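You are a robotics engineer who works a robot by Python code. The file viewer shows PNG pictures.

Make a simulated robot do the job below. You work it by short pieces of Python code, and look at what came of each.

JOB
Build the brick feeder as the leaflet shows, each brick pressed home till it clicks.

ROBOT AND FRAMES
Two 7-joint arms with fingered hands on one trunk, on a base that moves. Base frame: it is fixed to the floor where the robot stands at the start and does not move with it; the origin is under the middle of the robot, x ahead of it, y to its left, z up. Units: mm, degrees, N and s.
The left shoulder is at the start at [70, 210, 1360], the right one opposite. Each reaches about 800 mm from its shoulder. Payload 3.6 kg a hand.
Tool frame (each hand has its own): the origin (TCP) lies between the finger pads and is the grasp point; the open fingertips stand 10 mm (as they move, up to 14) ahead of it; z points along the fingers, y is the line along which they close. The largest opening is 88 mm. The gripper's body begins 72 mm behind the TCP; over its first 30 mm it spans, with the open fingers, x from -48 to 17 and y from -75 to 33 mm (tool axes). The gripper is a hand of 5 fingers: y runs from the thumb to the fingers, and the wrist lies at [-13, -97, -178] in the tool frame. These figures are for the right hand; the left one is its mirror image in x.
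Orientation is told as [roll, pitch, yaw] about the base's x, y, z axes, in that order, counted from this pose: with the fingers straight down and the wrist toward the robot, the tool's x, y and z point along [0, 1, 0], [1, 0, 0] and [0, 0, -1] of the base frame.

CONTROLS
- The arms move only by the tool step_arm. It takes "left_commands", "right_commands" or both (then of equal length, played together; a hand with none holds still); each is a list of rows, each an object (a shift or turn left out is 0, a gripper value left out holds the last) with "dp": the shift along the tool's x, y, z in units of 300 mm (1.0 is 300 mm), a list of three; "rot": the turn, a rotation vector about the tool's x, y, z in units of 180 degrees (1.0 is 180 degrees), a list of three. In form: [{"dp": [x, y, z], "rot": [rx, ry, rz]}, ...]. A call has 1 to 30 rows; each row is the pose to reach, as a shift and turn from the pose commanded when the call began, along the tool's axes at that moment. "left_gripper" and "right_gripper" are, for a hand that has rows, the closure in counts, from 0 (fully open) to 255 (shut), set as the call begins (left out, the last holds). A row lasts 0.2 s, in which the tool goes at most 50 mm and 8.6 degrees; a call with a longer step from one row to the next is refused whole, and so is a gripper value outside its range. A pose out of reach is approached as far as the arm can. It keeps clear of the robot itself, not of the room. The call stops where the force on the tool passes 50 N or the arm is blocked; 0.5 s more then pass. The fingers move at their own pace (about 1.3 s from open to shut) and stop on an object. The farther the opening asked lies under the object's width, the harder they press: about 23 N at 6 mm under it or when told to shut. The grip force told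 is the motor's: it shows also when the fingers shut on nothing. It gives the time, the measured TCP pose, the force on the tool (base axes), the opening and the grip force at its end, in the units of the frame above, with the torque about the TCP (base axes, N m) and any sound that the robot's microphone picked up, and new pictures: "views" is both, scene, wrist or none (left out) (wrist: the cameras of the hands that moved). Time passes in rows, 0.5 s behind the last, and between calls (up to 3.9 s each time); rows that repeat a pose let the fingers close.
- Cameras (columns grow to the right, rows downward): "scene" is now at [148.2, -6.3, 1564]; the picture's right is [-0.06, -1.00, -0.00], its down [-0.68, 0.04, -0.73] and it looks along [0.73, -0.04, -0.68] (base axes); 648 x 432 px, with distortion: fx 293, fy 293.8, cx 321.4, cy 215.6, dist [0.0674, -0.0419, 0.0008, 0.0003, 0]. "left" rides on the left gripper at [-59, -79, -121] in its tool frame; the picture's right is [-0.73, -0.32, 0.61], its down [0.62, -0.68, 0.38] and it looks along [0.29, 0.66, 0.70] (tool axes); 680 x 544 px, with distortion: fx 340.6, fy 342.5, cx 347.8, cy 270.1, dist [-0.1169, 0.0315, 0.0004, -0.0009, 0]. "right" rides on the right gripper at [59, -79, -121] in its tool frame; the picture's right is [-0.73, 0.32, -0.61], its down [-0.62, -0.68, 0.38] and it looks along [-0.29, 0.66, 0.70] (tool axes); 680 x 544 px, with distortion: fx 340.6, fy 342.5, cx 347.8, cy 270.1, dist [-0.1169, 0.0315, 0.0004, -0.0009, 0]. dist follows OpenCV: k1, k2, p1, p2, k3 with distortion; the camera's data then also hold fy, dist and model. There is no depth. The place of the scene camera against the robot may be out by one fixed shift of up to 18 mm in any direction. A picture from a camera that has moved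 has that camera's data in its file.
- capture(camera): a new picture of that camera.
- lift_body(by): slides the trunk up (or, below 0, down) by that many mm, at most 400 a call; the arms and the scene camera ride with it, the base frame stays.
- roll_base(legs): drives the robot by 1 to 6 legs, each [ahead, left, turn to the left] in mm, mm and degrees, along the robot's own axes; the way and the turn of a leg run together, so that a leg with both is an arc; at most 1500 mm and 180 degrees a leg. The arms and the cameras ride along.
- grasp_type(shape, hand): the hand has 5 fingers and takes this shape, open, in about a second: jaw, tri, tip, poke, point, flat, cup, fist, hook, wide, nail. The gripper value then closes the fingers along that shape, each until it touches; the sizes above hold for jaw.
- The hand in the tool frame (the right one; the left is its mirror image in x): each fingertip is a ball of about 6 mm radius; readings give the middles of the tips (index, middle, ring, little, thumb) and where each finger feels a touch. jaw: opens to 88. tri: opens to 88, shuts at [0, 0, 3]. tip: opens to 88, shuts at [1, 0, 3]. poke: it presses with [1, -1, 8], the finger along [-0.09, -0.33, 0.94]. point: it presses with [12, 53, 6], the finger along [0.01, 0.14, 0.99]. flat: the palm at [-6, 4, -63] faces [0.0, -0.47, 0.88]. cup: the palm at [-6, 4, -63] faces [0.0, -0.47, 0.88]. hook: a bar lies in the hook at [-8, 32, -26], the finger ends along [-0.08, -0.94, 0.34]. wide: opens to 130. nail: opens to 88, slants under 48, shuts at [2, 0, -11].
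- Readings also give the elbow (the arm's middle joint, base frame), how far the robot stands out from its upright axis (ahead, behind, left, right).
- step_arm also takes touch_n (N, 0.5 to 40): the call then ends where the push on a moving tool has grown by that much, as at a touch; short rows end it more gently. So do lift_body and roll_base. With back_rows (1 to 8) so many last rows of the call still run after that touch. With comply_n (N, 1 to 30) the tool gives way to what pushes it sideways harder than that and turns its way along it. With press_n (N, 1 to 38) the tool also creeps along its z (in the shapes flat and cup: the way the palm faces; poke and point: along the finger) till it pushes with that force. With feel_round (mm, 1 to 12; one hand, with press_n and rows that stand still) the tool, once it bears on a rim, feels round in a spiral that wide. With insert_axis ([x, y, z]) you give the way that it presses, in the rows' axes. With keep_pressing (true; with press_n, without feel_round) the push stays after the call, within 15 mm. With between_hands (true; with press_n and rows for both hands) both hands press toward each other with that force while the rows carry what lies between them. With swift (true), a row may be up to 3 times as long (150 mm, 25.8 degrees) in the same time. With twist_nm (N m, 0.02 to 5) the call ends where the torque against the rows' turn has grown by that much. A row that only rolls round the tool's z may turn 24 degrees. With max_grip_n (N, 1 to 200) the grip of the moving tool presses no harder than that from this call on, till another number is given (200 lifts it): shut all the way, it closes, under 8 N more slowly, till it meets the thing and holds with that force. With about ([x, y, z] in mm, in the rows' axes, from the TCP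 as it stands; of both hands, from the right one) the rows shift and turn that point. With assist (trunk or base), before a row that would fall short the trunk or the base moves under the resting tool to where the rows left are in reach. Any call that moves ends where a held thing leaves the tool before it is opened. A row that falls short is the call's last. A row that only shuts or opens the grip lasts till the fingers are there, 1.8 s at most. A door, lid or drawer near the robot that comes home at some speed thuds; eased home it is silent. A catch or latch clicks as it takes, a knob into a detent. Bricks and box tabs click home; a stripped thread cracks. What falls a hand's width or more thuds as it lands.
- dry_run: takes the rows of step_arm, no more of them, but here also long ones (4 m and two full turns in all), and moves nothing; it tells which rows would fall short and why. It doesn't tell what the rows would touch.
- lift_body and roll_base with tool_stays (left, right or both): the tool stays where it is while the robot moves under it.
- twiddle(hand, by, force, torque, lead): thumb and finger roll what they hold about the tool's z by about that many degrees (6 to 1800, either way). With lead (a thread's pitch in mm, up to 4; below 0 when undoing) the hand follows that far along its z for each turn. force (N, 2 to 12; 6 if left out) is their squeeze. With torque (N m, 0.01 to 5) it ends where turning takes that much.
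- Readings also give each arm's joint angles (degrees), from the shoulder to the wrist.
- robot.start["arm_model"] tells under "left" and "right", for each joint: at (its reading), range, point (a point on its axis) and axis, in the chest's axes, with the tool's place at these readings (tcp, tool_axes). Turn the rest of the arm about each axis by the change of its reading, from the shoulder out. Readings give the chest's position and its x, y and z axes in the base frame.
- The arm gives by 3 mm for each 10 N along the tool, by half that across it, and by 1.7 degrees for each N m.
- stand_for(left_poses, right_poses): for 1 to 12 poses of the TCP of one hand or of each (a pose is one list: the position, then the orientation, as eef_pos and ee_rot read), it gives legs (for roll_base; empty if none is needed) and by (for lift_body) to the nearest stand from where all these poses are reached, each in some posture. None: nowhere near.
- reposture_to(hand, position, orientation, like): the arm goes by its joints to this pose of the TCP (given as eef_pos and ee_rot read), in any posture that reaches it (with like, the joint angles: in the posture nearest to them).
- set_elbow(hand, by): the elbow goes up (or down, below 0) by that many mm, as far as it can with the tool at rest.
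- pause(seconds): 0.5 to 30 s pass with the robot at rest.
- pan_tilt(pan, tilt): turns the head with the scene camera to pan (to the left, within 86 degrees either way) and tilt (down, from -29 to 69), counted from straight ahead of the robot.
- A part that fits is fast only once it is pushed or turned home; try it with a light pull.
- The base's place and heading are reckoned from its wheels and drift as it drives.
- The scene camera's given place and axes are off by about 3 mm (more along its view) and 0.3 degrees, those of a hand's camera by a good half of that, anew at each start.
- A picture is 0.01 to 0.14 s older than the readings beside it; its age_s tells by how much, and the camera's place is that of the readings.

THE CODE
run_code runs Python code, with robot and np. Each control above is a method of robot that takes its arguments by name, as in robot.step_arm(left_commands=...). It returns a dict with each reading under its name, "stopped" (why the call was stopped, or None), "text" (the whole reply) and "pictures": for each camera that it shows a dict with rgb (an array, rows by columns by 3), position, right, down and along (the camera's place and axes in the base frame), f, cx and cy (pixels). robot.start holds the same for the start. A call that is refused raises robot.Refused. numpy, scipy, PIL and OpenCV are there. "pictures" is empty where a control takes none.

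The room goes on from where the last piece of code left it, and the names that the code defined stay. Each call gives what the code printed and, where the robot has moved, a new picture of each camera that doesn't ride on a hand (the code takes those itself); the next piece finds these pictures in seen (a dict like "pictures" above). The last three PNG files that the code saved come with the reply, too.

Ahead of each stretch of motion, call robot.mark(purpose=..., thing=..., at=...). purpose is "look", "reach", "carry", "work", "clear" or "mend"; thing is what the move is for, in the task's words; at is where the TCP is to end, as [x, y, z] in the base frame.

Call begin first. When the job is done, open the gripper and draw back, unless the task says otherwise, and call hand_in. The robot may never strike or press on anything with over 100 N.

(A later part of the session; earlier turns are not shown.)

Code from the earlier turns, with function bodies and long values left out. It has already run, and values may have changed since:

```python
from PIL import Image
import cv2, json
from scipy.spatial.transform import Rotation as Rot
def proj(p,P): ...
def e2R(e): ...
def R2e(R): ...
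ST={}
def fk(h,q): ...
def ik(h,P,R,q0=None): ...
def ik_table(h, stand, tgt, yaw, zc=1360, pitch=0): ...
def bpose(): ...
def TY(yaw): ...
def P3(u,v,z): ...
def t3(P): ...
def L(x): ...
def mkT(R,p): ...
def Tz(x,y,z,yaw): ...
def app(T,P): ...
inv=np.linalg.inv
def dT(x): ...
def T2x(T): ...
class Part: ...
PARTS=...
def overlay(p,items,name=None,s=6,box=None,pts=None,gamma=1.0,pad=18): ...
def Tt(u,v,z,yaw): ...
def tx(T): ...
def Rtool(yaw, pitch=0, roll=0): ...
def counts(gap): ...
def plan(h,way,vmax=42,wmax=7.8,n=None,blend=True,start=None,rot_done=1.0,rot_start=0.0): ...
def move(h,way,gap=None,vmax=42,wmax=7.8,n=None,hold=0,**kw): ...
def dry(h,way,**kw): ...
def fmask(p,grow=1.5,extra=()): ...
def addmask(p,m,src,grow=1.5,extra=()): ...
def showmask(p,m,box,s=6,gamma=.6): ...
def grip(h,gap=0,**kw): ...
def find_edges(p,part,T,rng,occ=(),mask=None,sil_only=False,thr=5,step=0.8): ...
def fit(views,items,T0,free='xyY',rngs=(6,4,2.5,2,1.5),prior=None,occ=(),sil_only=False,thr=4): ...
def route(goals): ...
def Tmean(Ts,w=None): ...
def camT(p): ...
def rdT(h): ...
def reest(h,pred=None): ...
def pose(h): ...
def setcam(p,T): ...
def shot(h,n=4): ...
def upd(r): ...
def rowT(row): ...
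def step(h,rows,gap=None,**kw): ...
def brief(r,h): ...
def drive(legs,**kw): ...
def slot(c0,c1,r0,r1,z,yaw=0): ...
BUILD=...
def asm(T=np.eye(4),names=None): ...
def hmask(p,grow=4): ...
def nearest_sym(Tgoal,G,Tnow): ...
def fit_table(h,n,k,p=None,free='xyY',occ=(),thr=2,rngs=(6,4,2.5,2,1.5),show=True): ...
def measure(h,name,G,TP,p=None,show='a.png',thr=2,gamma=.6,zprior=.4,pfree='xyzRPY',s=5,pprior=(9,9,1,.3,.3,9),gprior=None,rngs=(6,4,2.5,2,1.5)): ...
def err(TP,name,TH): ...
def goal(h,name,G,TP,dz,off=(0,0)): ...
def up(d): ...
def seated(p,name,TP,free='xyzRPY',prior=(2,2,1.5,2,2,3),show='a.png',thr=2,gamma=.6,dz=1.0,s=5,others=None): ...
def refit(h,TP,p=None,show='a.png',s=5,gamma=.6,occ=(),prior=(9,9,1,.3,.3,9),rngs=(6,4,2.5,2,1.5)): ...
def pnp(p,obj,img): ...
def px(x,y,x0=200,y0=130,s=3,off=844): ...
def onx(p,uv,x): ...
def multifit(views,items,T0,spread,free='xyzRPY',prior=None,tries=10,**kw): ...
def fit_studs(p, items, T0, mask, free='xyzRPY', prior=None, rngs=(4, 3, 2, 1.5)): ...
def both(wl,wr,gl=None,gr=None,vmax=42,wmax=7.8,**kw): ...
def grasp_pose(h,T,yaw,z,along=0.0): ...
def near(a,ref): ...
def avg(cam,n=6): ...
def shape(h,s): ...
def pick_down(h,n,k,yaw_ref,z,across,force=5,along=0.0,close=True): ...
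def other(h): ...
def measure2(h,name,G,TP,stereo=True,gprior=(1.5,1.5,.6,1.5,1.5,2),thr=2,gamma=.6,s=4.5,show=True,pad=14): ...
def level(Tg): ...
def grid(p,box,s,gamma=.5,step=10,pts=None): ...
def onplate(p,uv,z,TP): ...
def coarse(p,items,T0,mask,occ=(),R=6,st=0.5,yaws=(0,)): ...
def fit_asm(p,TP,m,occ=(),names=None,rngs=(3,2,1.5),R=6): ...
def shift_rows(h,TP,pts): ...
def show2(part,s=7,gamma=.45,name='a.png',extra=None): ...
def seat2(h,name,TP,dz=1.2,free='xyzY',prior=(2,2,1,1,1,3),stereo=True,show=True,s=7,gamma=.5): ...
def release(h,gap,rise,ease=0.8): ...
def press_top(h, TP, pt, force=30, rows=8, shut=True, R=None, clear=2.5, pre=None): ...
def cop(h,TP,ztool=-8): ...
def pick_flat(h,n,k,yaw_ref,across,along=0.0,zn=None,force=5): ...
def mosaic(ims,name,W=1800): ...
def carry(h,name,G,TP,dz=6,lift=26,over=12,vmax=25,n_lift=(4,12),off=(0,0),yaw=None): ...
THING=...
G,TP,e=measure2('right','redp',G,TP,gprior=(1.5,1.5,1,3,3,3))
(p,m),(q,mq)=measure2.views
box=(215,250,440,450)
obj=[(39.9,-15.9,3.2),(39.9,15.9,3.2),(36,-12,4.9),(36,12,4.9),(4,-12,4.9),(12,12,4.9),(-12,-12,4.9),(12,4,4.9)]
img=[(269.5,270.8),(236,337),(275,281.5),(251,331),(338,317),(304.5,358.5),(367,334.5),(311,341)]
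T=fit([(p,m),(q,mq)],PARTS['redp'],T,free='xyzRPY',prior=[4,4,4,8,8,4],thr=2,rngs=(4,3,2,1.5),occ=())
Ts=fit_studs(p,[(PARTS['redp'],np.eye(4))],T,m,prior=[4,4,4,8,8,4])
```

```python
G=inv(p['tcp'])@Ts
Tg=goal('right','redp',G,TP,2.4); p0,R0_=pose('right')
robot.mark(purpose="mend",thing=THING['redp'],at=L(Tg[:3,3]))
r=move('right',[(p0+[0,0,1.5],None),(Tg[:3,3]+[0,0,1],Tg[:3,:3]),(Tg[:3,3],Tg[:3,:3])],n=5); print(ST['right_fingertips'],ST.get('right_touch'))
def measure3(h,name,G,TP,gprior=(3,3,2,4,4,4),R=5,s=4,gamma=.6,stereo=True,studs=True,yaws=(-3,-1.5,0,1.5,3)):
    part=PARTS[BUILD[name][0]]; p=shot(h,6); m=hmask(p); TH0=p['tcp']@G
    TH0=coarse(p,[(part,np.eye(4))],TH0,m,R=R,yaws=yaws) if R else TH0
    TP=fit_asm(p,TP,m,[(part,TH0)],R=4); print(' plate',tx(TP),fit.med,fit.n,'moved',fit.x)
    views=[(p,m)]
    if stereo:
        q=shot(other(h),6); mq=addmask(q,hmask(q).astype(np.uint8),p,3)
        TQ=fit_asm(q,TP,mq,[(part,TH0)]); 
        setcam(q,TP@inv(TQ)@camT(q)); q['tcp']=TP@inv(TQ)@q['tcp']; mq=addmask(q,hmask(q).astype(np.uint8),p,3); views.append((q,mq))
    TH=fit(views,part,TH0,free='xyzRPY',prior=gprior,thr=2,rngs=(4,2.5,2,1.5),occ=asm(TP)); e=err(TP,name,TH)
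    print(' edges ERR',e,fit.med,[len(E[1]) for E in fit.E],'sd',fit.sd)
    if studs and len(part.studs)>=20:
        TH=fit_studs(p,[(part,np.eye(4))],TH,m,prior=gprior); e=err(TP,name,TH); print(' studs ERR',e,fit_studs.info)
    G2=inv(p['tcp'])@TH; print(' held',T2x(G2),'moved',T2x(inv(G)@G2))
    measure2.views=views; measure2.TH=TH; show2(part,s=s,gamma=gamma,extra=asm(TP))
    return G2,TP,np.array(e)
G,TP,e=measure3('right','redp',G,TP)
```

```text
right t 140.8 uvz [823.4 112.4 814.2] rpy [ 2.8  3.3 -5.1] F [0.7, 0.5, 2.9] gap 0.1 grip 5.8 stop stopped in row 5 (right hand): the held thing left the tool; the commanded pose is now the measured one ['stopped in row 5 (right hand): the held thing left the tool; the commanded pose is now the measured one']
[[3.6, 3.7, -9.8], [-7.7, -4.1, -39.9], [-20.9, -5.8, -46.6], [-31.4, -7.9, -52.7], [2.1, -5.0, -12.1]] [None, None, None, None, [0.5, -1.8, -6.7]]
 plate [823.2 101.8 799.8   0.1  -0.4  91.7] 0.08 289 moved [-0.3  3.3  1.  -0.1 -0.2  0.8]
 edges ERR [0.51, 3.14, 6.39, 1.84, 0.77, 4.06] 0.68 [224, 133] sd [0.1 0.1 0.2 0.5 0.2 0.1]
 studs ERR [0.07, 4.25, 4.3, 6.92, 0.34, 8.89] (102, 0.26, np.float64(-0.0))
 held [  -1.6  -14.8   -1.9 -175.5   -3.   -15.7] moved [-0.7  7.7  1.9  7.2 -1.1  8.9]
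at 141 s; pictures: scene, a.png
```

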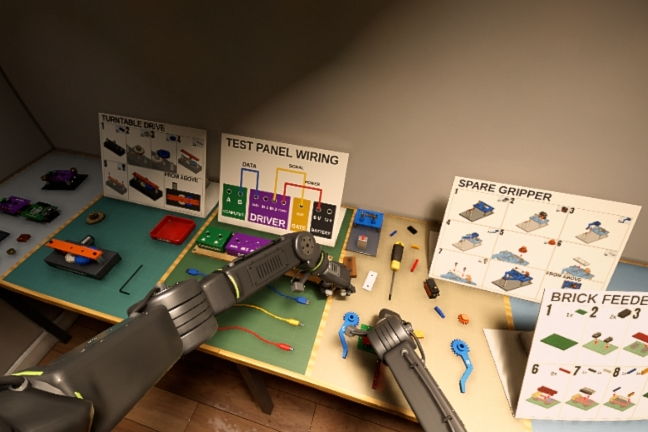

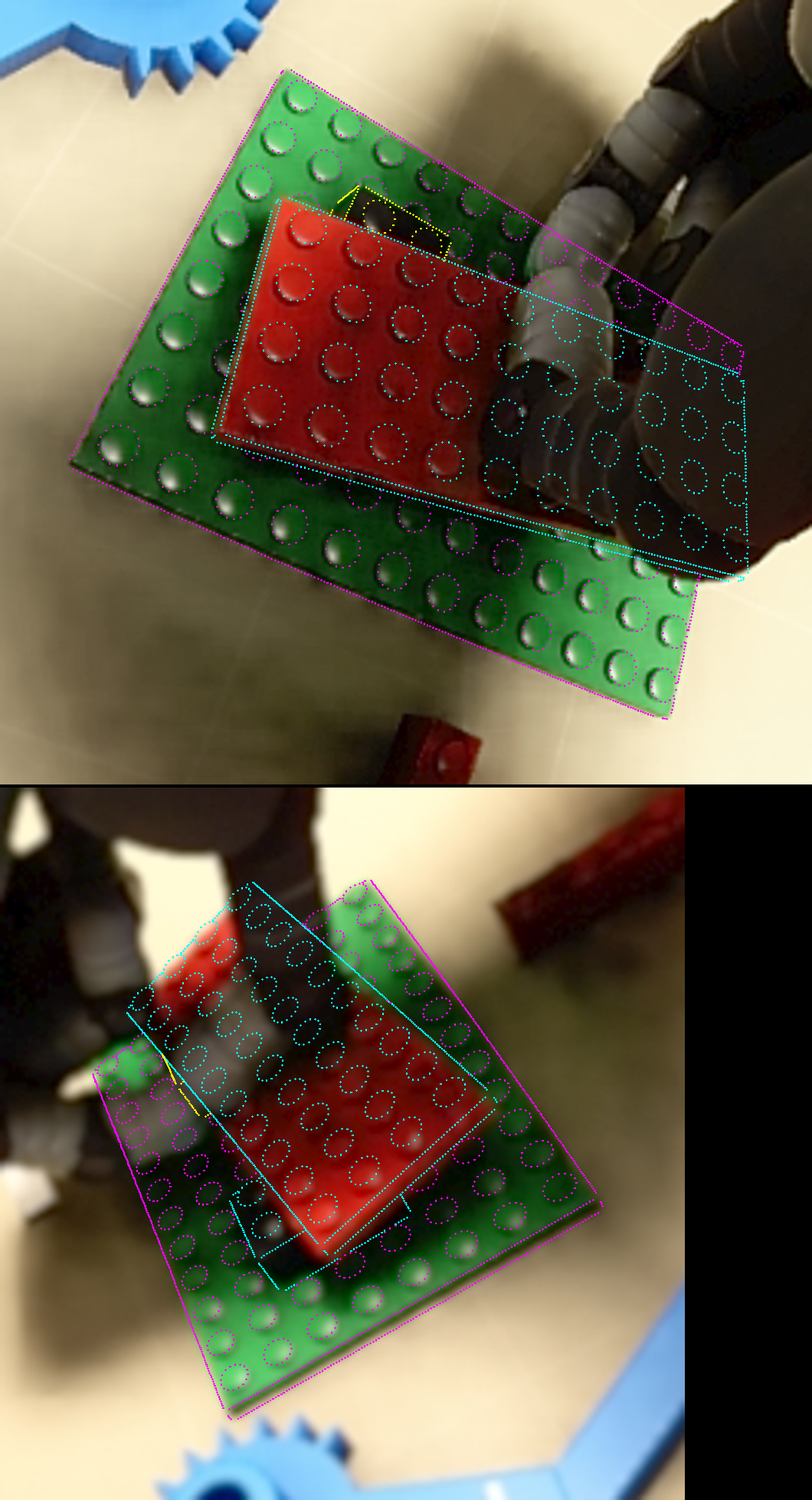

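```python
import inspect
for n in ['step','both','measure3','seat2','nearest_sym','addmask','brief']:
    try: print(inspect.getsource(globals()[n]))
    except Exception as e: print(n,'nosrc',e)
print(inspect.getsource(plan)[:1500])
pr=shot('right',6); pl=shot('left',6)
Image.fromarray(pr['rgb']).resize((1360,1088),Image.BICUBIC).save('a.png')
Image.fromarray(pl['rgb']).resize((1360,1088),Image.BICUBIC).save('b.png')
print(tx(TP), t3(pose('right')[0]), ST['right_wrist_force'], ST['right_fingertips'], ST.get('right_touch'))
```

```text
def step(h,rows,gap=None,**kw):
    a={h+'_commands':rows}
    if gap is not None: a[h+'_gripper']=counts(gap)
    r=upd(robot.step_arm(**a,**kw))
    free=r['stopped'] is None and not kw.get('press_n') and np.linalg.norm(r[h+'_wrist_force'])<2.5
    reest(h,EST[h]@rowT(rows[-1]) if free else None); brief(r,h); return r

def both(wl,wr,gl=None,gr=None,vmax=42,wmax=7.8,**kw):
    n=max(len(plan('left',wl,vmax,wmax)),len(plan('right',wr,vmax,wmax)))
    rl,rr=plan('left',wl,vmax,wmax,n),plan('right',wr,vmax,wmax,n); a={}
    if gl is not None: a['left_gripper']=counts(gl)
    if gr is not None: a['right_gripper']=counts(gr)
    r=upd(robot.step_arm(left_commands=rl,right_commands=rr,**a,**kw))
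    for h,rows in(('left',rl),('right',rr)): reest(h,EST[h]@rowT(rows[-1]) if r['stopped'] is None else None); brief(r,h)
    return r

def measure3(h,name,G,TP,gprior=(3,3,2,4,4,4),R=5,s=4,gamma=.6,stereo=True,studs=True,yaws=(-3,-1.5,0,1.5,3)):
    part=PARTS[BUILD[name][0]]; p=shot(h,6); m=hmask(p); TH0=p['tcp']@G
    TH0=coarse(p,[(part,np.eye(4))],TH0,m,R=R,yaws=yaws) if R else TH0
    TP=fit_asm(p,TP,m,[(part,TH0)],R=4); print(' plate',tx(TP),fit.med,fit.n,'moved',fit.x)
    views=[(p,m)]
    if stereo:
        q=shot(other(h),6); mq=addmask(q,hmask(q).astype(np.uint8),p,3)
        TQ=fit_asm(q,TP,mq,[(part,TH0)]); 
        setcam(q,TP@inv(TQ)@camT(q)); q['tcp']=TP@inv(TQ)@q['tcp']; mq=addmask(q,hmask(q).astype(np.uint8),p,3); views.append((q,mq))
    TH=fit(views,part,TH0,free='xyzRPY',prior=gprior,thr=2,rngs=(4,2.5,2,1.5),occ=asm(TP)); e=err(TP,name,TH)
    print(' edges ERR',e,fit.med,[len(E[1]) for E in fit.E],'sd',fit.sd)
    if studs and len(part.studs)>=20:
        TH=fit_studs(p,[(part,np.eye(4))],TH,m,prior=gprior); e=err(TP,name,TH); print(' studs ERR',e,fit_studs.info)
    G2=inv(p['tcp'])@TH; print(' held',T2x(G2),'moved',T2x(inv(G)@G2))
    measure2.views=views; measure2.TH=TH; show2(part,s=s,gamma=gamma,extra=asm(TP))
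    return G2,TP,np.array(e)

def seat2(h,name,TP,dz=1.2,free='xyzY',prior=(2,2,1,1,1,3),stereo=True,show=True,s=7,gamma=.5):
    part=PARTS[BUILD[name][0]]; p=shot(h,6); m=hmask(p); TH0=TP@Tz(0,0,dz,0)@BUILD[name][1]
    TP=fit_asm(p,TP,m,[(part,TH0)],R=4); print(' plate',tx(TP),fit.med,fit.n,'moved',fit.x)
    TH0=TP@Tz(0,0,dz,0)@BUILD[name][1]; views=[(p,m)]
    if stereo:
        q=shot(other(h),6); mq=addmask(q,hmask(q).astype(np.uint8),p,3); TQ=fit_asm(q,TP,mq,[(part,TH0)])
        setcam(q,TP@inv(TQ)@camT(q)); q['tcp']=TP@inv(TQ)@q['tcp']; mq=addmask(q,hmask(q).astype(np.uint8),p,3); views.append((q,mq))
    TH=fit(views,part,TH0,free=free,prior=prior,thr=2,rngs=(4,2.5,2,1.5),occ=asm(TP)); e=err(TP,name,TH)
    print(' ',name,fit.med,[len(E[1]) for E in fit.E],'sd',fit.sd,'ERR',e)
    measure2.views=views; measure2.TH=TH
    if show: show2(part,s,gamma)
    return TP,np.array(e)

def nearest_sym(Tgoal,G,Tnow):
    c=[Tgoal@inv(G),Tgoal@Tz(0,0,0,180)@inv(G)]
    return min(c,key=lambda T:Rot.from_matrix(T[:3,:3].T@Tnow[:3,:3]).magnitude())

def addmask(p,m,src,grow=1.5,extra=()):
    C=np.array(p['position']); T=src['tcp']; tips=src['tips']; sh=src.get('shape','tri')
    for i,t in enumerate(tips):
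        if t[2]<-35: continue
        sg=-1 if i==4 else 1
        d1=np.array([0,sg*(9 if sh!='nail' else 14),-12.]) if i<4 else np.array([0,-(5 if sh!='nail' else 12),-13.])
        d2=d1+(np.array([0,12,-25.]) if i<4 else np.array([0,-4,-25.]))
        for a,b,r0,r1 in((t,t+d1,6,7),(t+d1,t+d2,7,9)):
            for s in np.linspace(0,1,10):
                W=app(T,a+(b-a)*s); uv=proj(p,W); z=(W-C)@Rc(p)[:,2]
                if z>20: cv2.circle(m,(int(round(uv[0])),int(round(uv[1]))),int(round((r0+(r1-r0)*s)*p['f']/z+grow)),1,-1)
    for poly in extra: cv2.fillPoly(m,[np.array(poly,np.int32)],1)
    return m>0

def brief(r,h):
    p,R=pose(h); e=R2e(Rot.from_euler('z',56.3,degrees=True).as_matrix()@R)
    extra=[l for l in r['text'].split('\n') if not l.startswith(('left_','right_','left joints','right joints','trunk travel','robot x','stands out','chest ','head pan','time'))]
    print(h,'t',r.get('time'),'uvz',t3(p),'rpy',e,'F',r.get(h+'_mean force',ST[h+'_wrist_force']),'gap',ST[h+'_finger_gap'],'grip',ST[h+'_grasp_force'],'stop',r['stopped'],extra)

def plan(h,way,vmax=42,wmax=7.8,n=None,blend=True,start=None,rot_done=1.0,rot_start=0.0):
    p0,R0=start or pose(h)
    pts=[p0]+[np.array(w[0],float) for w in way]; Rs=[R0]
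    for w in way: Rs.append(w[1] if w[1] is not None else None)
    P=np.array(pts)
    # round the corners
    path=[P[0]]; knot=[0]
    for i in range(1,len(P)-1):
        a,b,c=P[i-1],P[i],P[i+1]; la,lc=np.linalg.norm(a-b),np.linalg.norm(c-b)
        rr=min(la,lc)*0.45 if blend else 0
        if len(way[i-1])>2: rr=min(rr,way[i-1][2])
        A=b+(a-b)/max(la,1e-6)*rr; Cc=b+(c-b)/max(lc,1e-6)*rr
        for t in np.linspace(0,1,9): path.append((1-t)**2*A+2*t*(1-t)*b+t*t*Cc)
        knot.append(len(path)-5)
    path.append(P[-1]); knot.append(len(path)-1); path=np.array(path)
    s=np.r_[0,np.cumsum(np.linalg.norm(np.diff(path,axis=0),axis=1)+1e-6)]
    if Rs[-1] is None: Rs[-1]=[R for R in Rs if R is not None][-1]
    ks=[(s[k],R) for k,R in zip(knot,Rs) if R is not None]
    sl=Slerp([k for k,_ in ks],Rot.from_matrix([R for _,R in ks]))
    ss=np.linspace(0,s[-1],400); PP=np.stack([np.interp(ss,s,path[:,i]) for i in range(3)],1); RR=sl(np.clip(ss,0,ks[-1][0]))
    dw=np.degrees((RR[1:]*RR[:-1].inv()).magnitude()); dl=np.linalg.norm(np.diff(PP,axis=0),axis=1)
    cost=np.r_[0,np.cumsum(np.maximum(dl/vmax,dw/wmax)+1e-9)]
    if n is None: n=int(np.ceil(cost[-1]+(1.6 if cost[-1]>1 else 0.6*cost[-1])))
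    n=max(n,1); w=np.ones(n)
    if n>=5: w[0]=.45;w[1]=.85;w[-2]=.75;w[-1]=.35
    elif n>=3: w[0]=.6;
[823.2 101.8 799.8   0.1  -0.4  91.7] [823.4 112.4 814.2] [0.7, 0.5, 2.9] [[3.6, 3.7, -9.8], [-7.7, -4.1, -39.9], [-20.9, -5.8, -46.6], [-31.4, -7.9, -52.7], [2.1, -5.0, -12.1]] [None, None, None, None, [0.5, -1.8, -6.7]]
at 141 s; pictures: a.png, b.png
```

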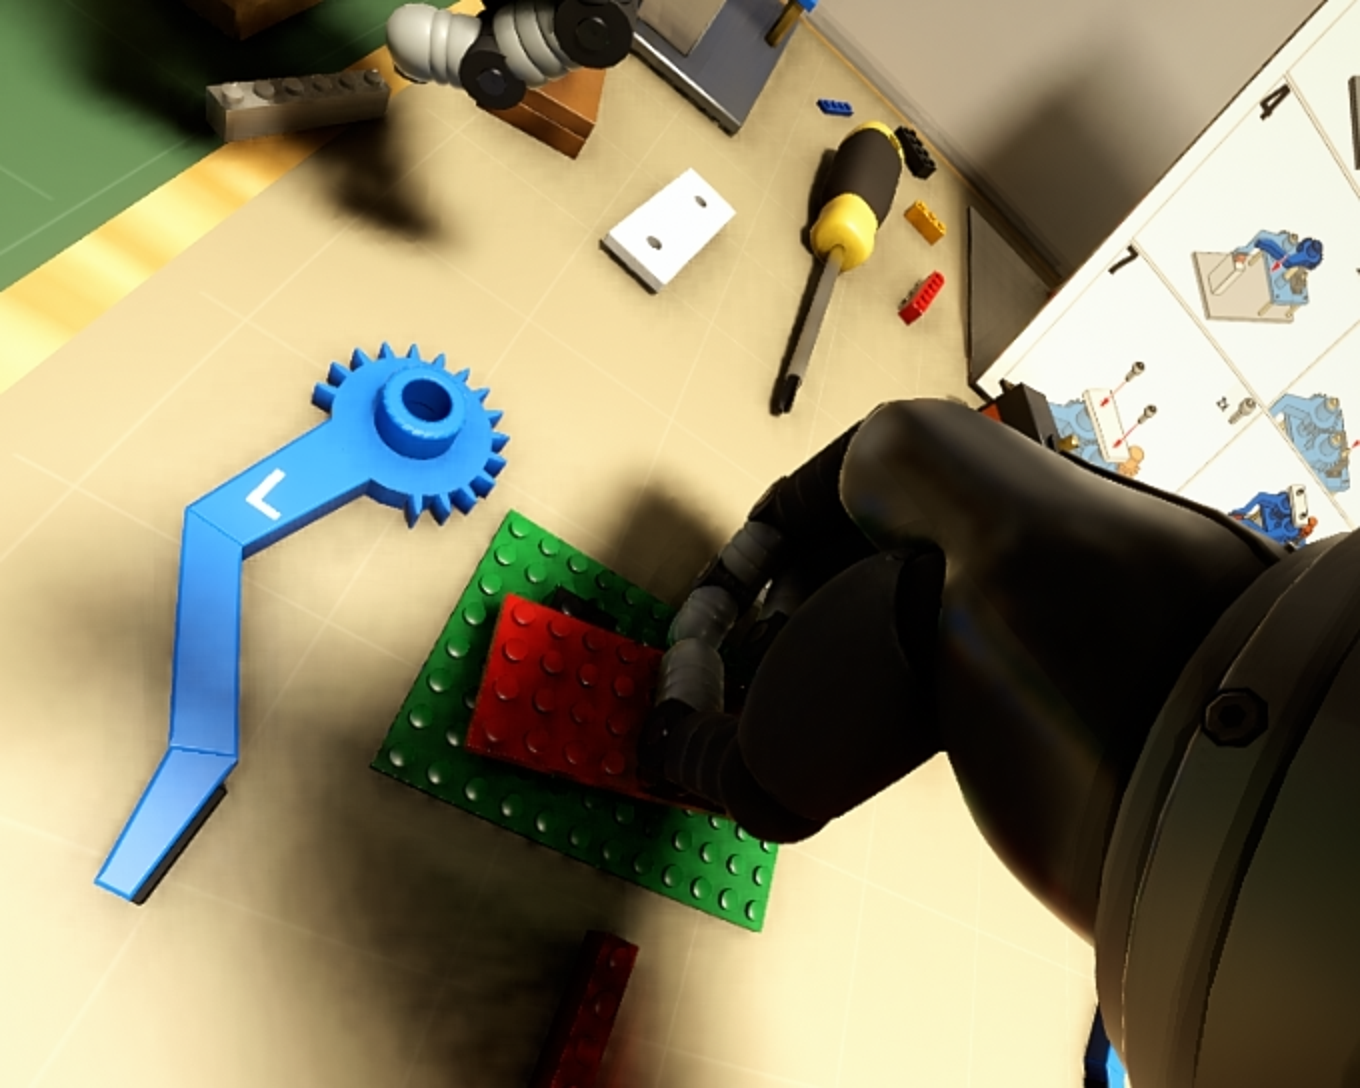

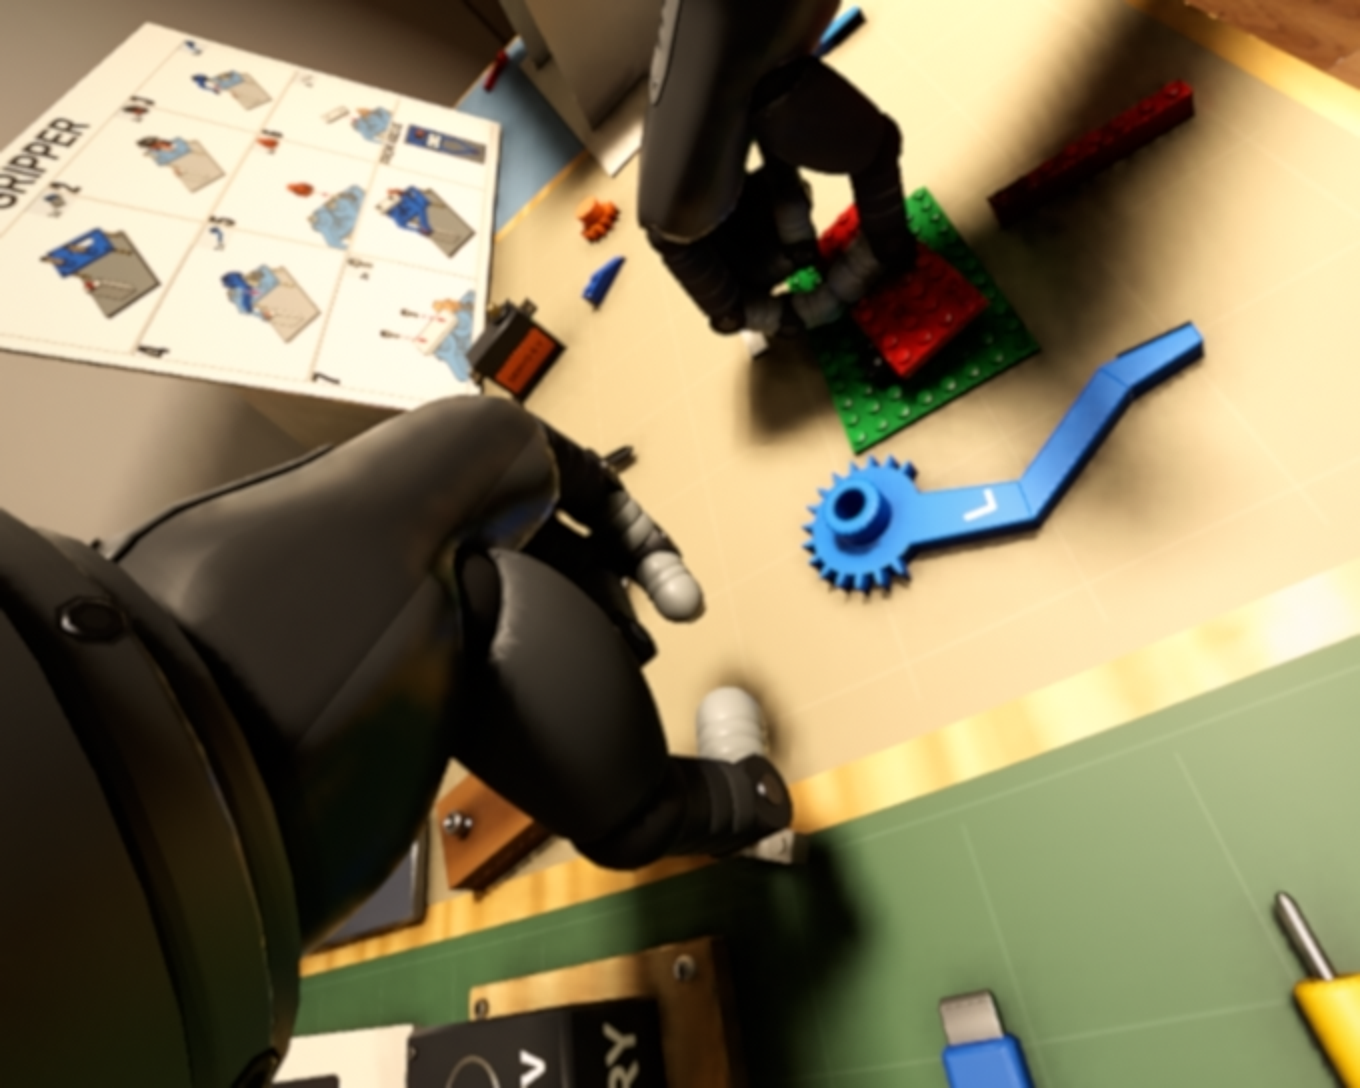

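```python
part=PARTS['redp']
m=hmask(pr)
TH0=TP@Tz(0,4.5,1.7,9)@BUILD['redp'][1]
TP=fit_asm(pr,TP,m,[(part,TH0)],R=3); print(tx(TP),fit.med,fit.n)
mq=addmask(pl,hmask(pl).astype(np.uint8),pr,3); TQ=fit_asm(pl,TP,mq,[(part,TH0)]); print(tx(TQ),fit.med,fit.n)
setcam(pl,TP@inv(TQ)@camT(pl)); pl['tcp']=TP@inv(TQ)@pl['tcp']; mq=addmask(pl,hmask(pl).astype(np.uint8),pr,3)
TH0=coarse(pr,[(part,np.eye(4))],TH0,m,R=4,yaws=(-4,-2,0,2,4))
TH=fit([(pr,m),(pl,mq)],part,TH0,free='xyzRPY',prior=(4,4,2,5,5,5),thr=2,rngs=(4,2.5,2,1.5),occ=asm(TP)); print(err(TP,'redp',TH),fit.med,fit.n,fit.sd)
TH2=fit_studs(pr,[(part,np.eye(4))],TH,m,prior=(4,4,2,5,5,5)); print(err(TP,'redp',TH2),fit_studs.info)
overlay(pr,[(part,TH)]+asm(TP),'a.png',s=6,gamma=.5)
overlay(pl,[(part,TH)]+asm(TP),'b.png',s=8,gamma=.5)
grid(pr,(220,270,380,420),8,gamma=.45).save('c.png')
```

```text
[823.2 101.8 799.9   0.1  -0.5  91.7] 0.08 318
[823.9  99.1 800.3  -0.2  -0.3  91.7] 0.12 376
[-0.45, 3.26, 2.94, 8.0, 0.87, 9.22] 0.18 420 [0.1 0.  0.1 0.3 0.2 0.1]
[-0.19, 3.64, 3.31, 6.45, 0.56, 9.23] (100, 0.21, np.float64(-0.0))
at 141 s; pictures: a.png, b.png, c.png
```

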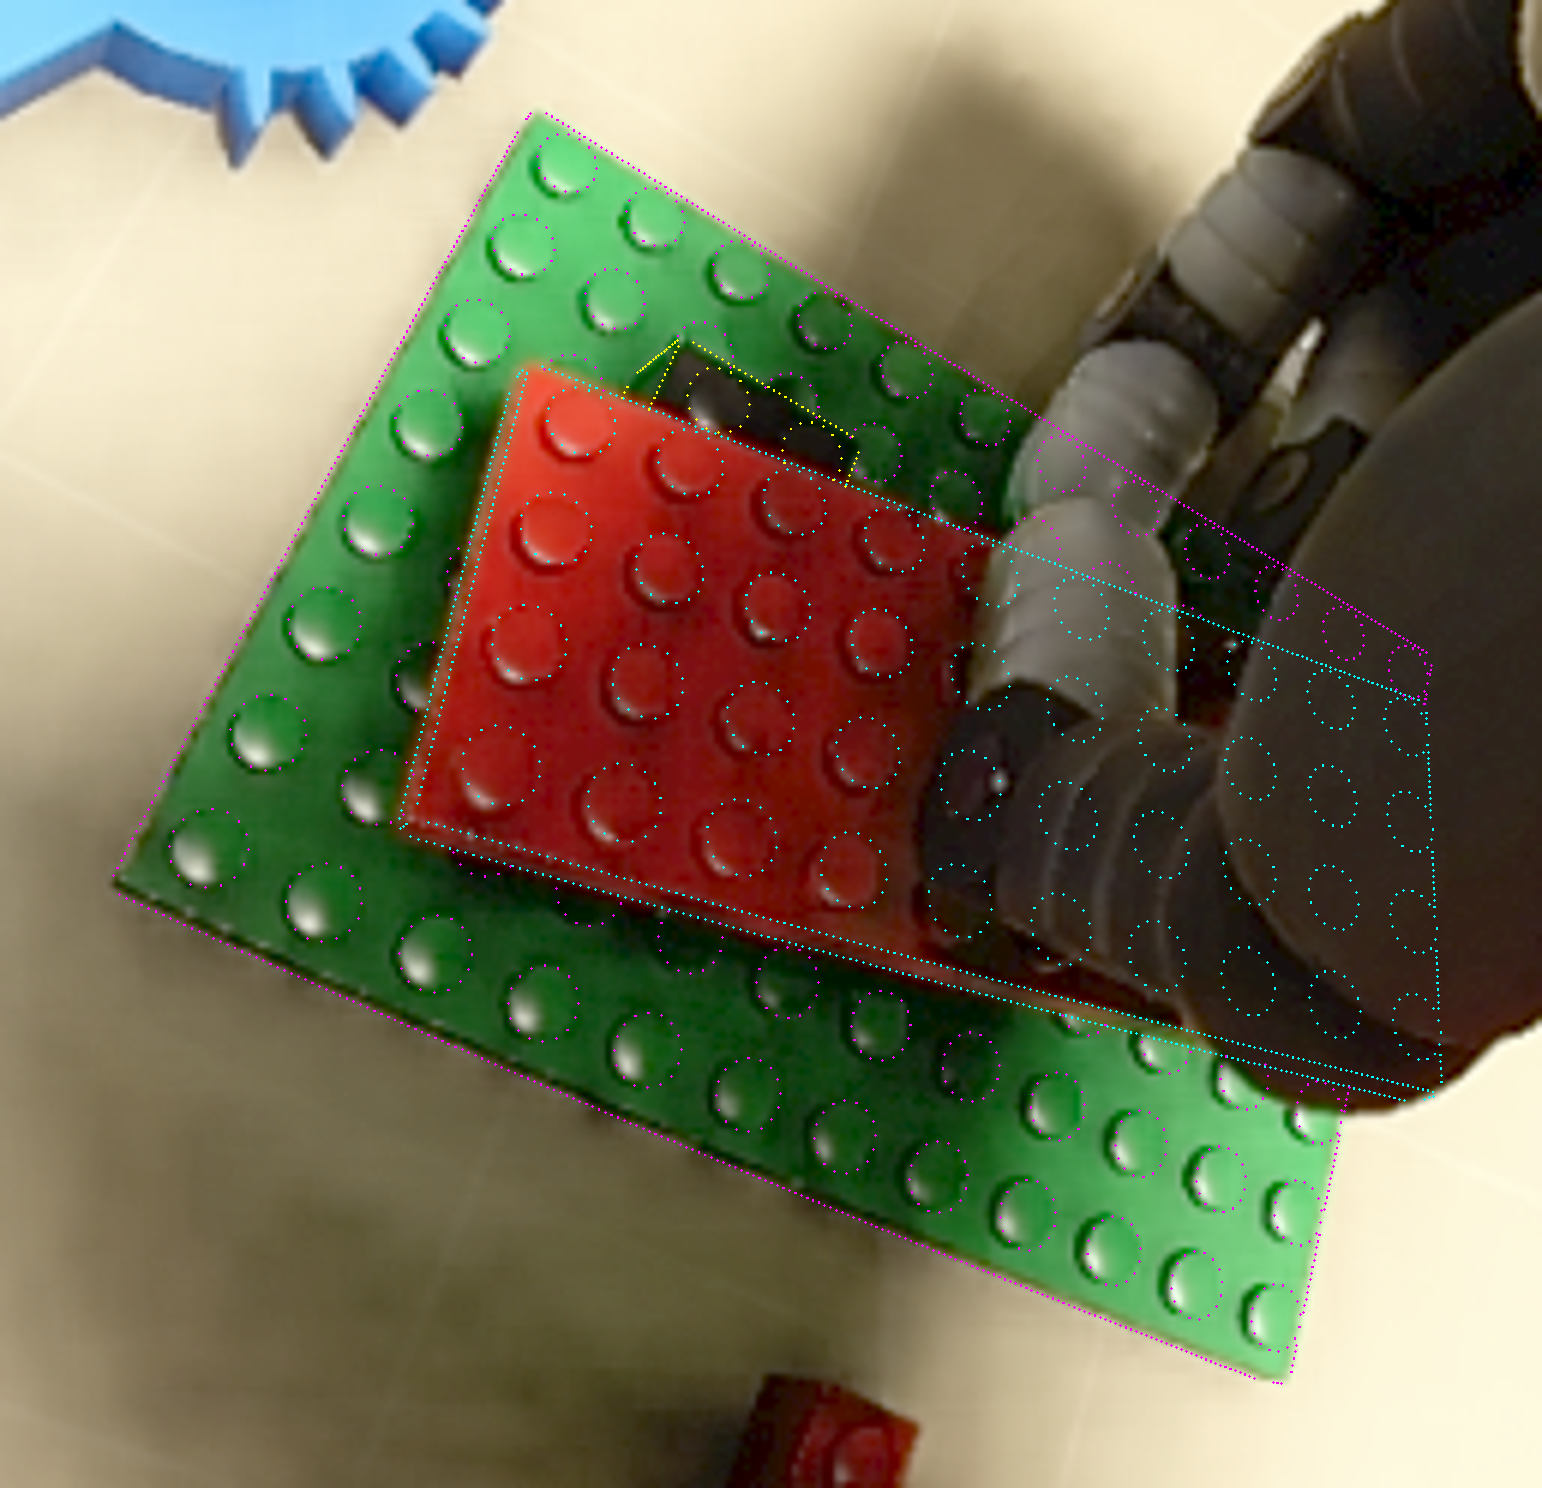

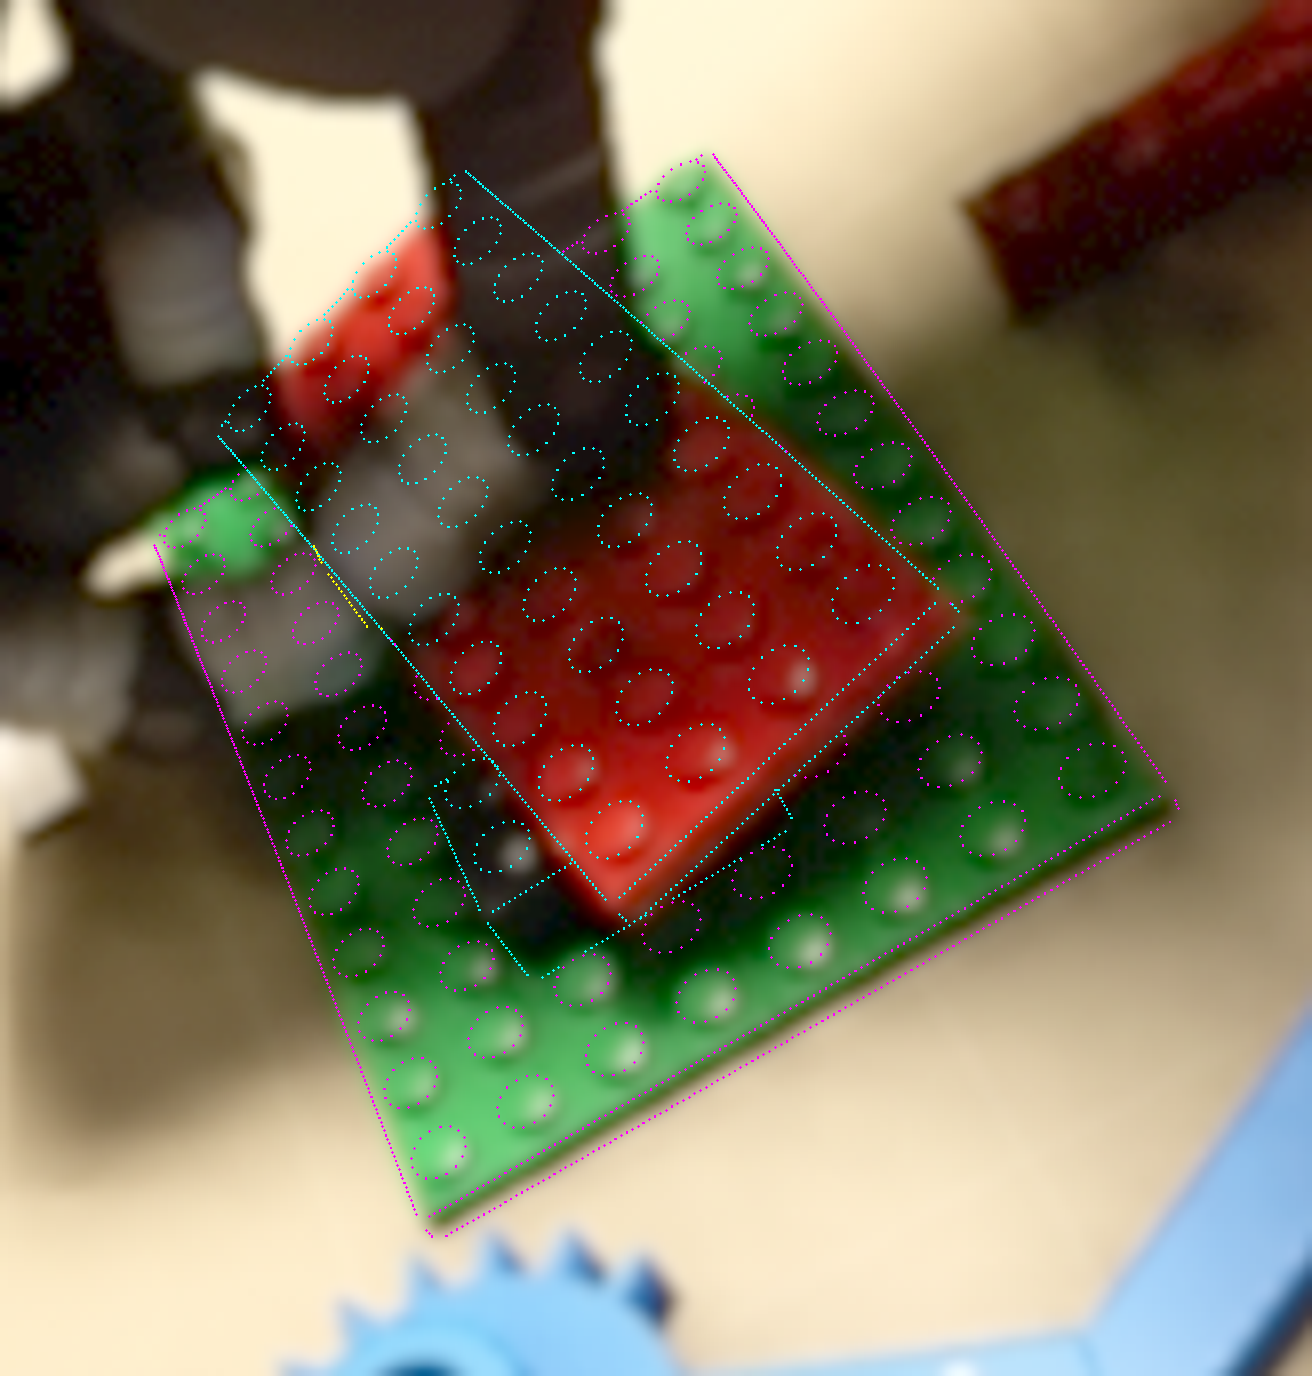

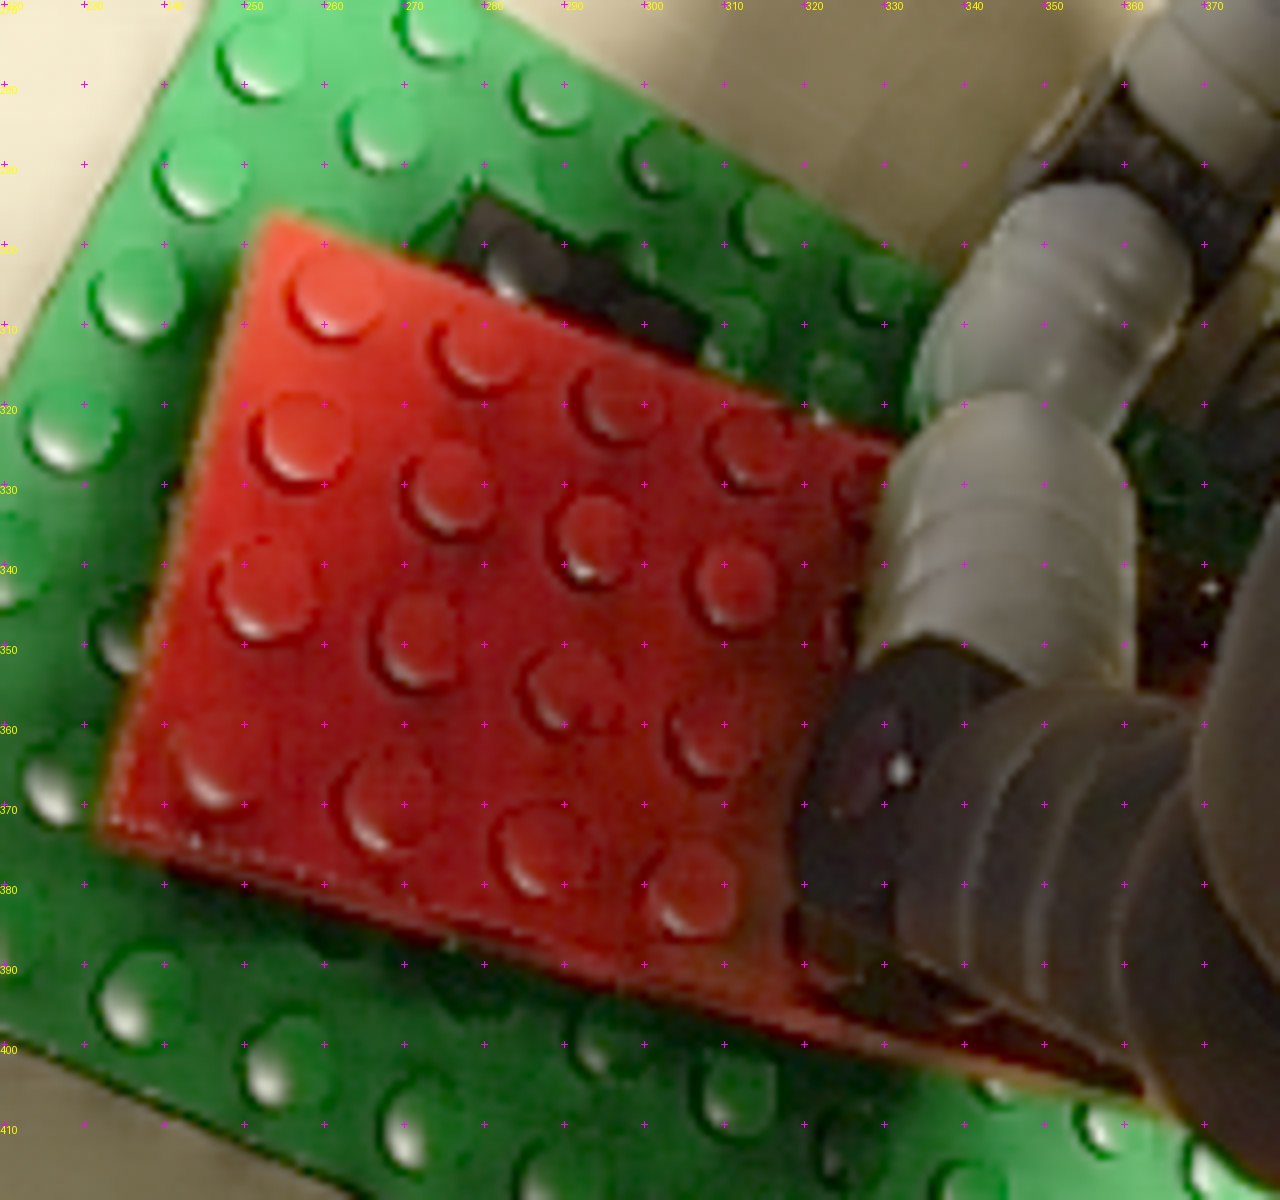

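```python
h='right'
p,R=pose(h)
robot.mark(purpose="mend",thing="red 4x10 plate",at=L(p+[0,0,6]))
rows=[dict(dp=L(R.T@np.array([0,0,d])/300),rot=[0,0,0]) for d in (1,2.2,3.8,6)]
r=step(h,rows)
pr=shot('right',6); m=hmask(pr)
TH0=TP@Tz(-.3,3.5,1.7,9.2)@BUILD['redp'][1]
TP=fit_asm(pr,TP,m,[(part,TH0)],R=3); print(tx(TP),fit.med,fit.n)
TH0=coarse(pr,[(part,np.eye(4))],TH0,m,R=4,yaws=(-4,-2,0,2,4))
TH=fit([(pr,m)],part,TH0,free='xyzRPY',prior=(4,4,2,5,5,5),thr=2,rngs=(4,2.5,2,1.5),occ=asm(TP)); print(err(TP,'redp',TH),fit.med,fit.n,fit.sd)
TH2=fit_studs(pr,[(part,np.eye(4))],TH,m,prior=(4,4,2,5,5,5)); print(err(TP,'redp',TH2),fit_studs.info)
overlay(pr,[(part,TH2)]+asm(TP),'a.png',s=5,gamma=.5)
```

```text
right t 143.1 uvz [823.2 112.3 819.6] rpy [ 2.7  3.3 -5.1] F [0.1, 0.0, 0.1] gap 0.1 grip 5.1 stop None []
[823.5 100.6 800.5   0.1  -0.5  91.6] 0.08 320
[-1.01, 3.06, 0.95, 2.61, 2.49, 8.55] 0.35 209 [0.2 0.2 0.7 1.2 0.7 0.2]
[-0.72, 3.32, 0.6, -0.43, 0.84, 9.16] (111, 0.22, np.float64(0.01))
at 143 s; pictures: scene, a.png
```

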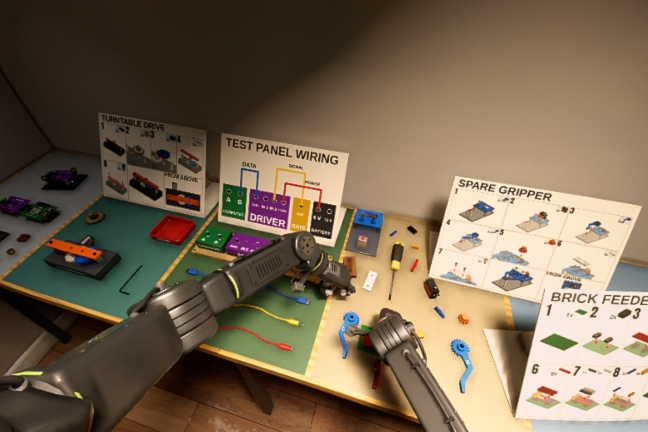

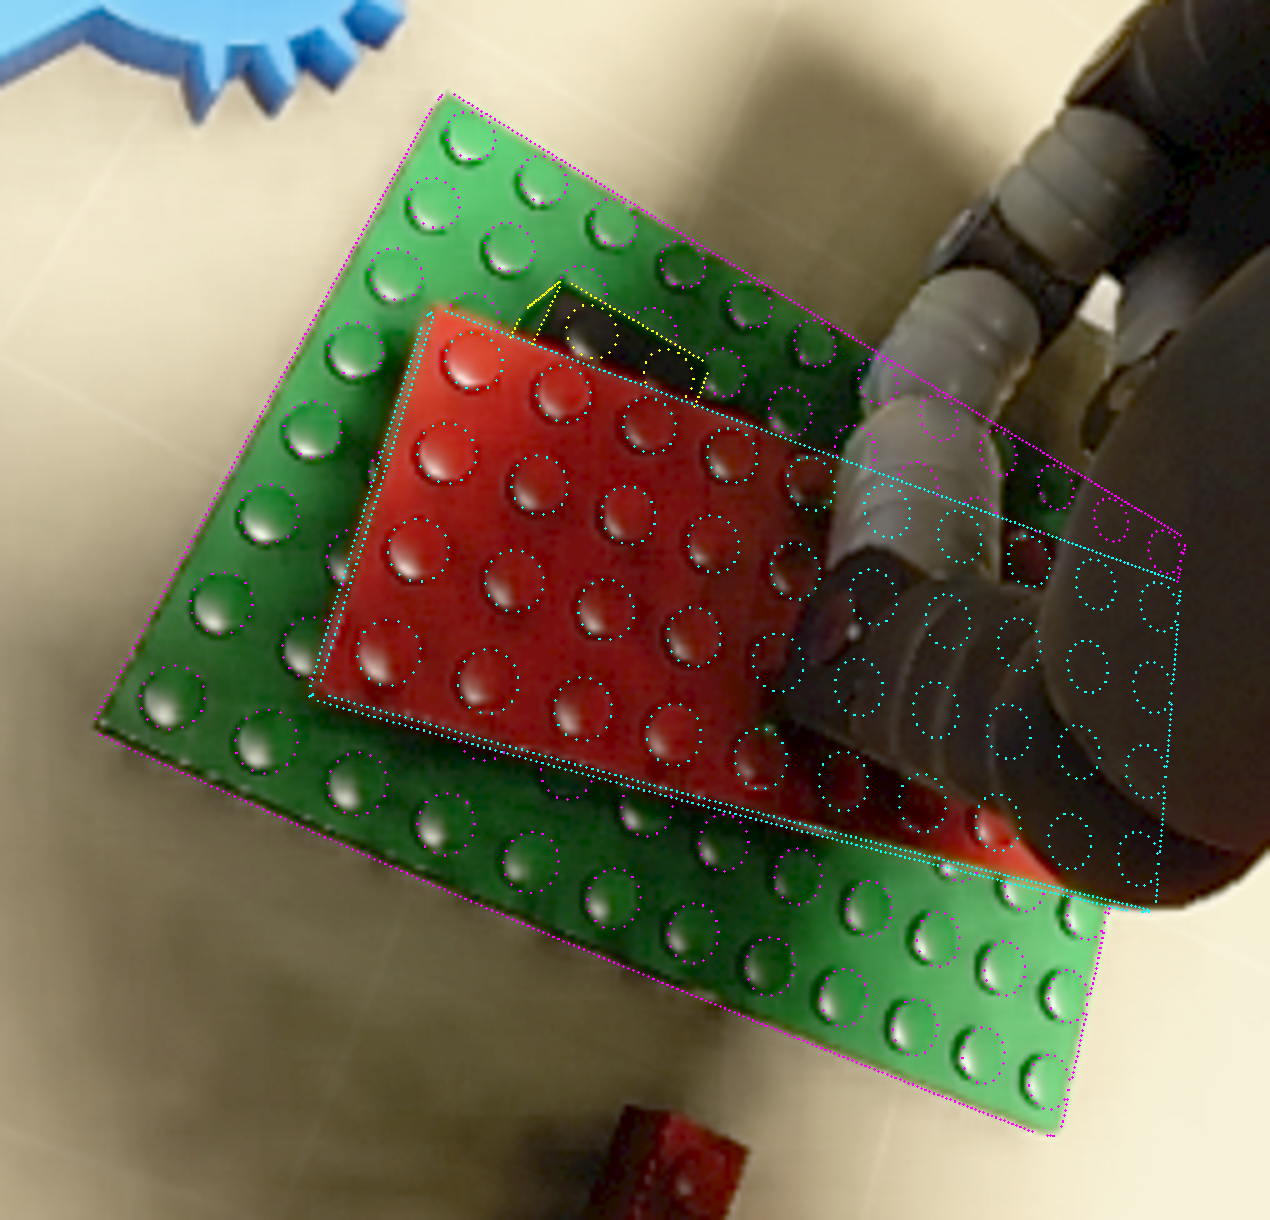

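```python
TH=TP@Tz(-.5,3.4,1.7,9.2)@BUILD['redp'][1]
yaw=near(tx(TH)[5]+90,0); print(yaw)
c,R=grasp_pose(h,TH,yaw,819.0)
robot.mark(purpose="mend",thing="red 4x10 plate",at=L(c+[0,0,-13]))
r=move(h,[(c,R)],gap=42,n=5,max_grip_n=6)
print(ST['right_fingertips'],ST.get('right_touch'))
pr=shot('right',6); m=hmask(pr)
TP=fit_asm(pr,TP,m,[(part,TH)],R=3); print(tx(TP),fit.med,fit.n)
TH0=TP@Tz(-.5,3.4,1.7,9.2)@BUILD['redp'][1]
TH0=coarse(pr,[(part,np.eye(4))],TH0,m,R=2,yaws=(-1,0,1))
TH=fit([(pr,m)],part,TH0,free='xyY',thr=2,rngs=(2.5,2,1.5),occ=asm(TP)); print(err(TP,'redp',TH),fit.med,fit.n,fit.sd)
TH2=fit_studs(pr,[(part,np.eye(4))],TH,m,prior=(4,4,2,5,5,5)); print(err(TP,'redp',TH2),fit_studs.info)
print('in tool',T2x(inv(pr['tcp'])@TH))
overlay(pr,[(part,TH)]+asm(TP),'a.png',s=5,gamma=.5)
```

```text
10.811242908079407
right t 144.6 uvz [821.   98.3 818.8] rpy [-0.1 -0.1 10.6] F [0.6, -0.6, 0.4] gap 41.5 grip 0.1 stop None []
[[0.4, 27.6, -9.4], [-7.1, -2.9, -39.7], [-21.2, -5.8, -47.4], [-29.9, -7.0, -52.6], [1.0, -27.1, -10.7]] None
[822.9 100.6 799.7   0.2  -0.4  92. ] 0.08 325
[-0.48, 3.56, 1.7, 0.0, 0.0, 9.43] 0.21 190 [0.1 0.1 0.1]
[-0.45, 3.23, 0.95, -1.06, -0.46, 9.56] (154, 0.22, np.float64(0.01))
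in tool [   1.5   -0.9    4.5 -179.7    0.5   -0.7]
at 145 s; pictures: scene, a.png
```

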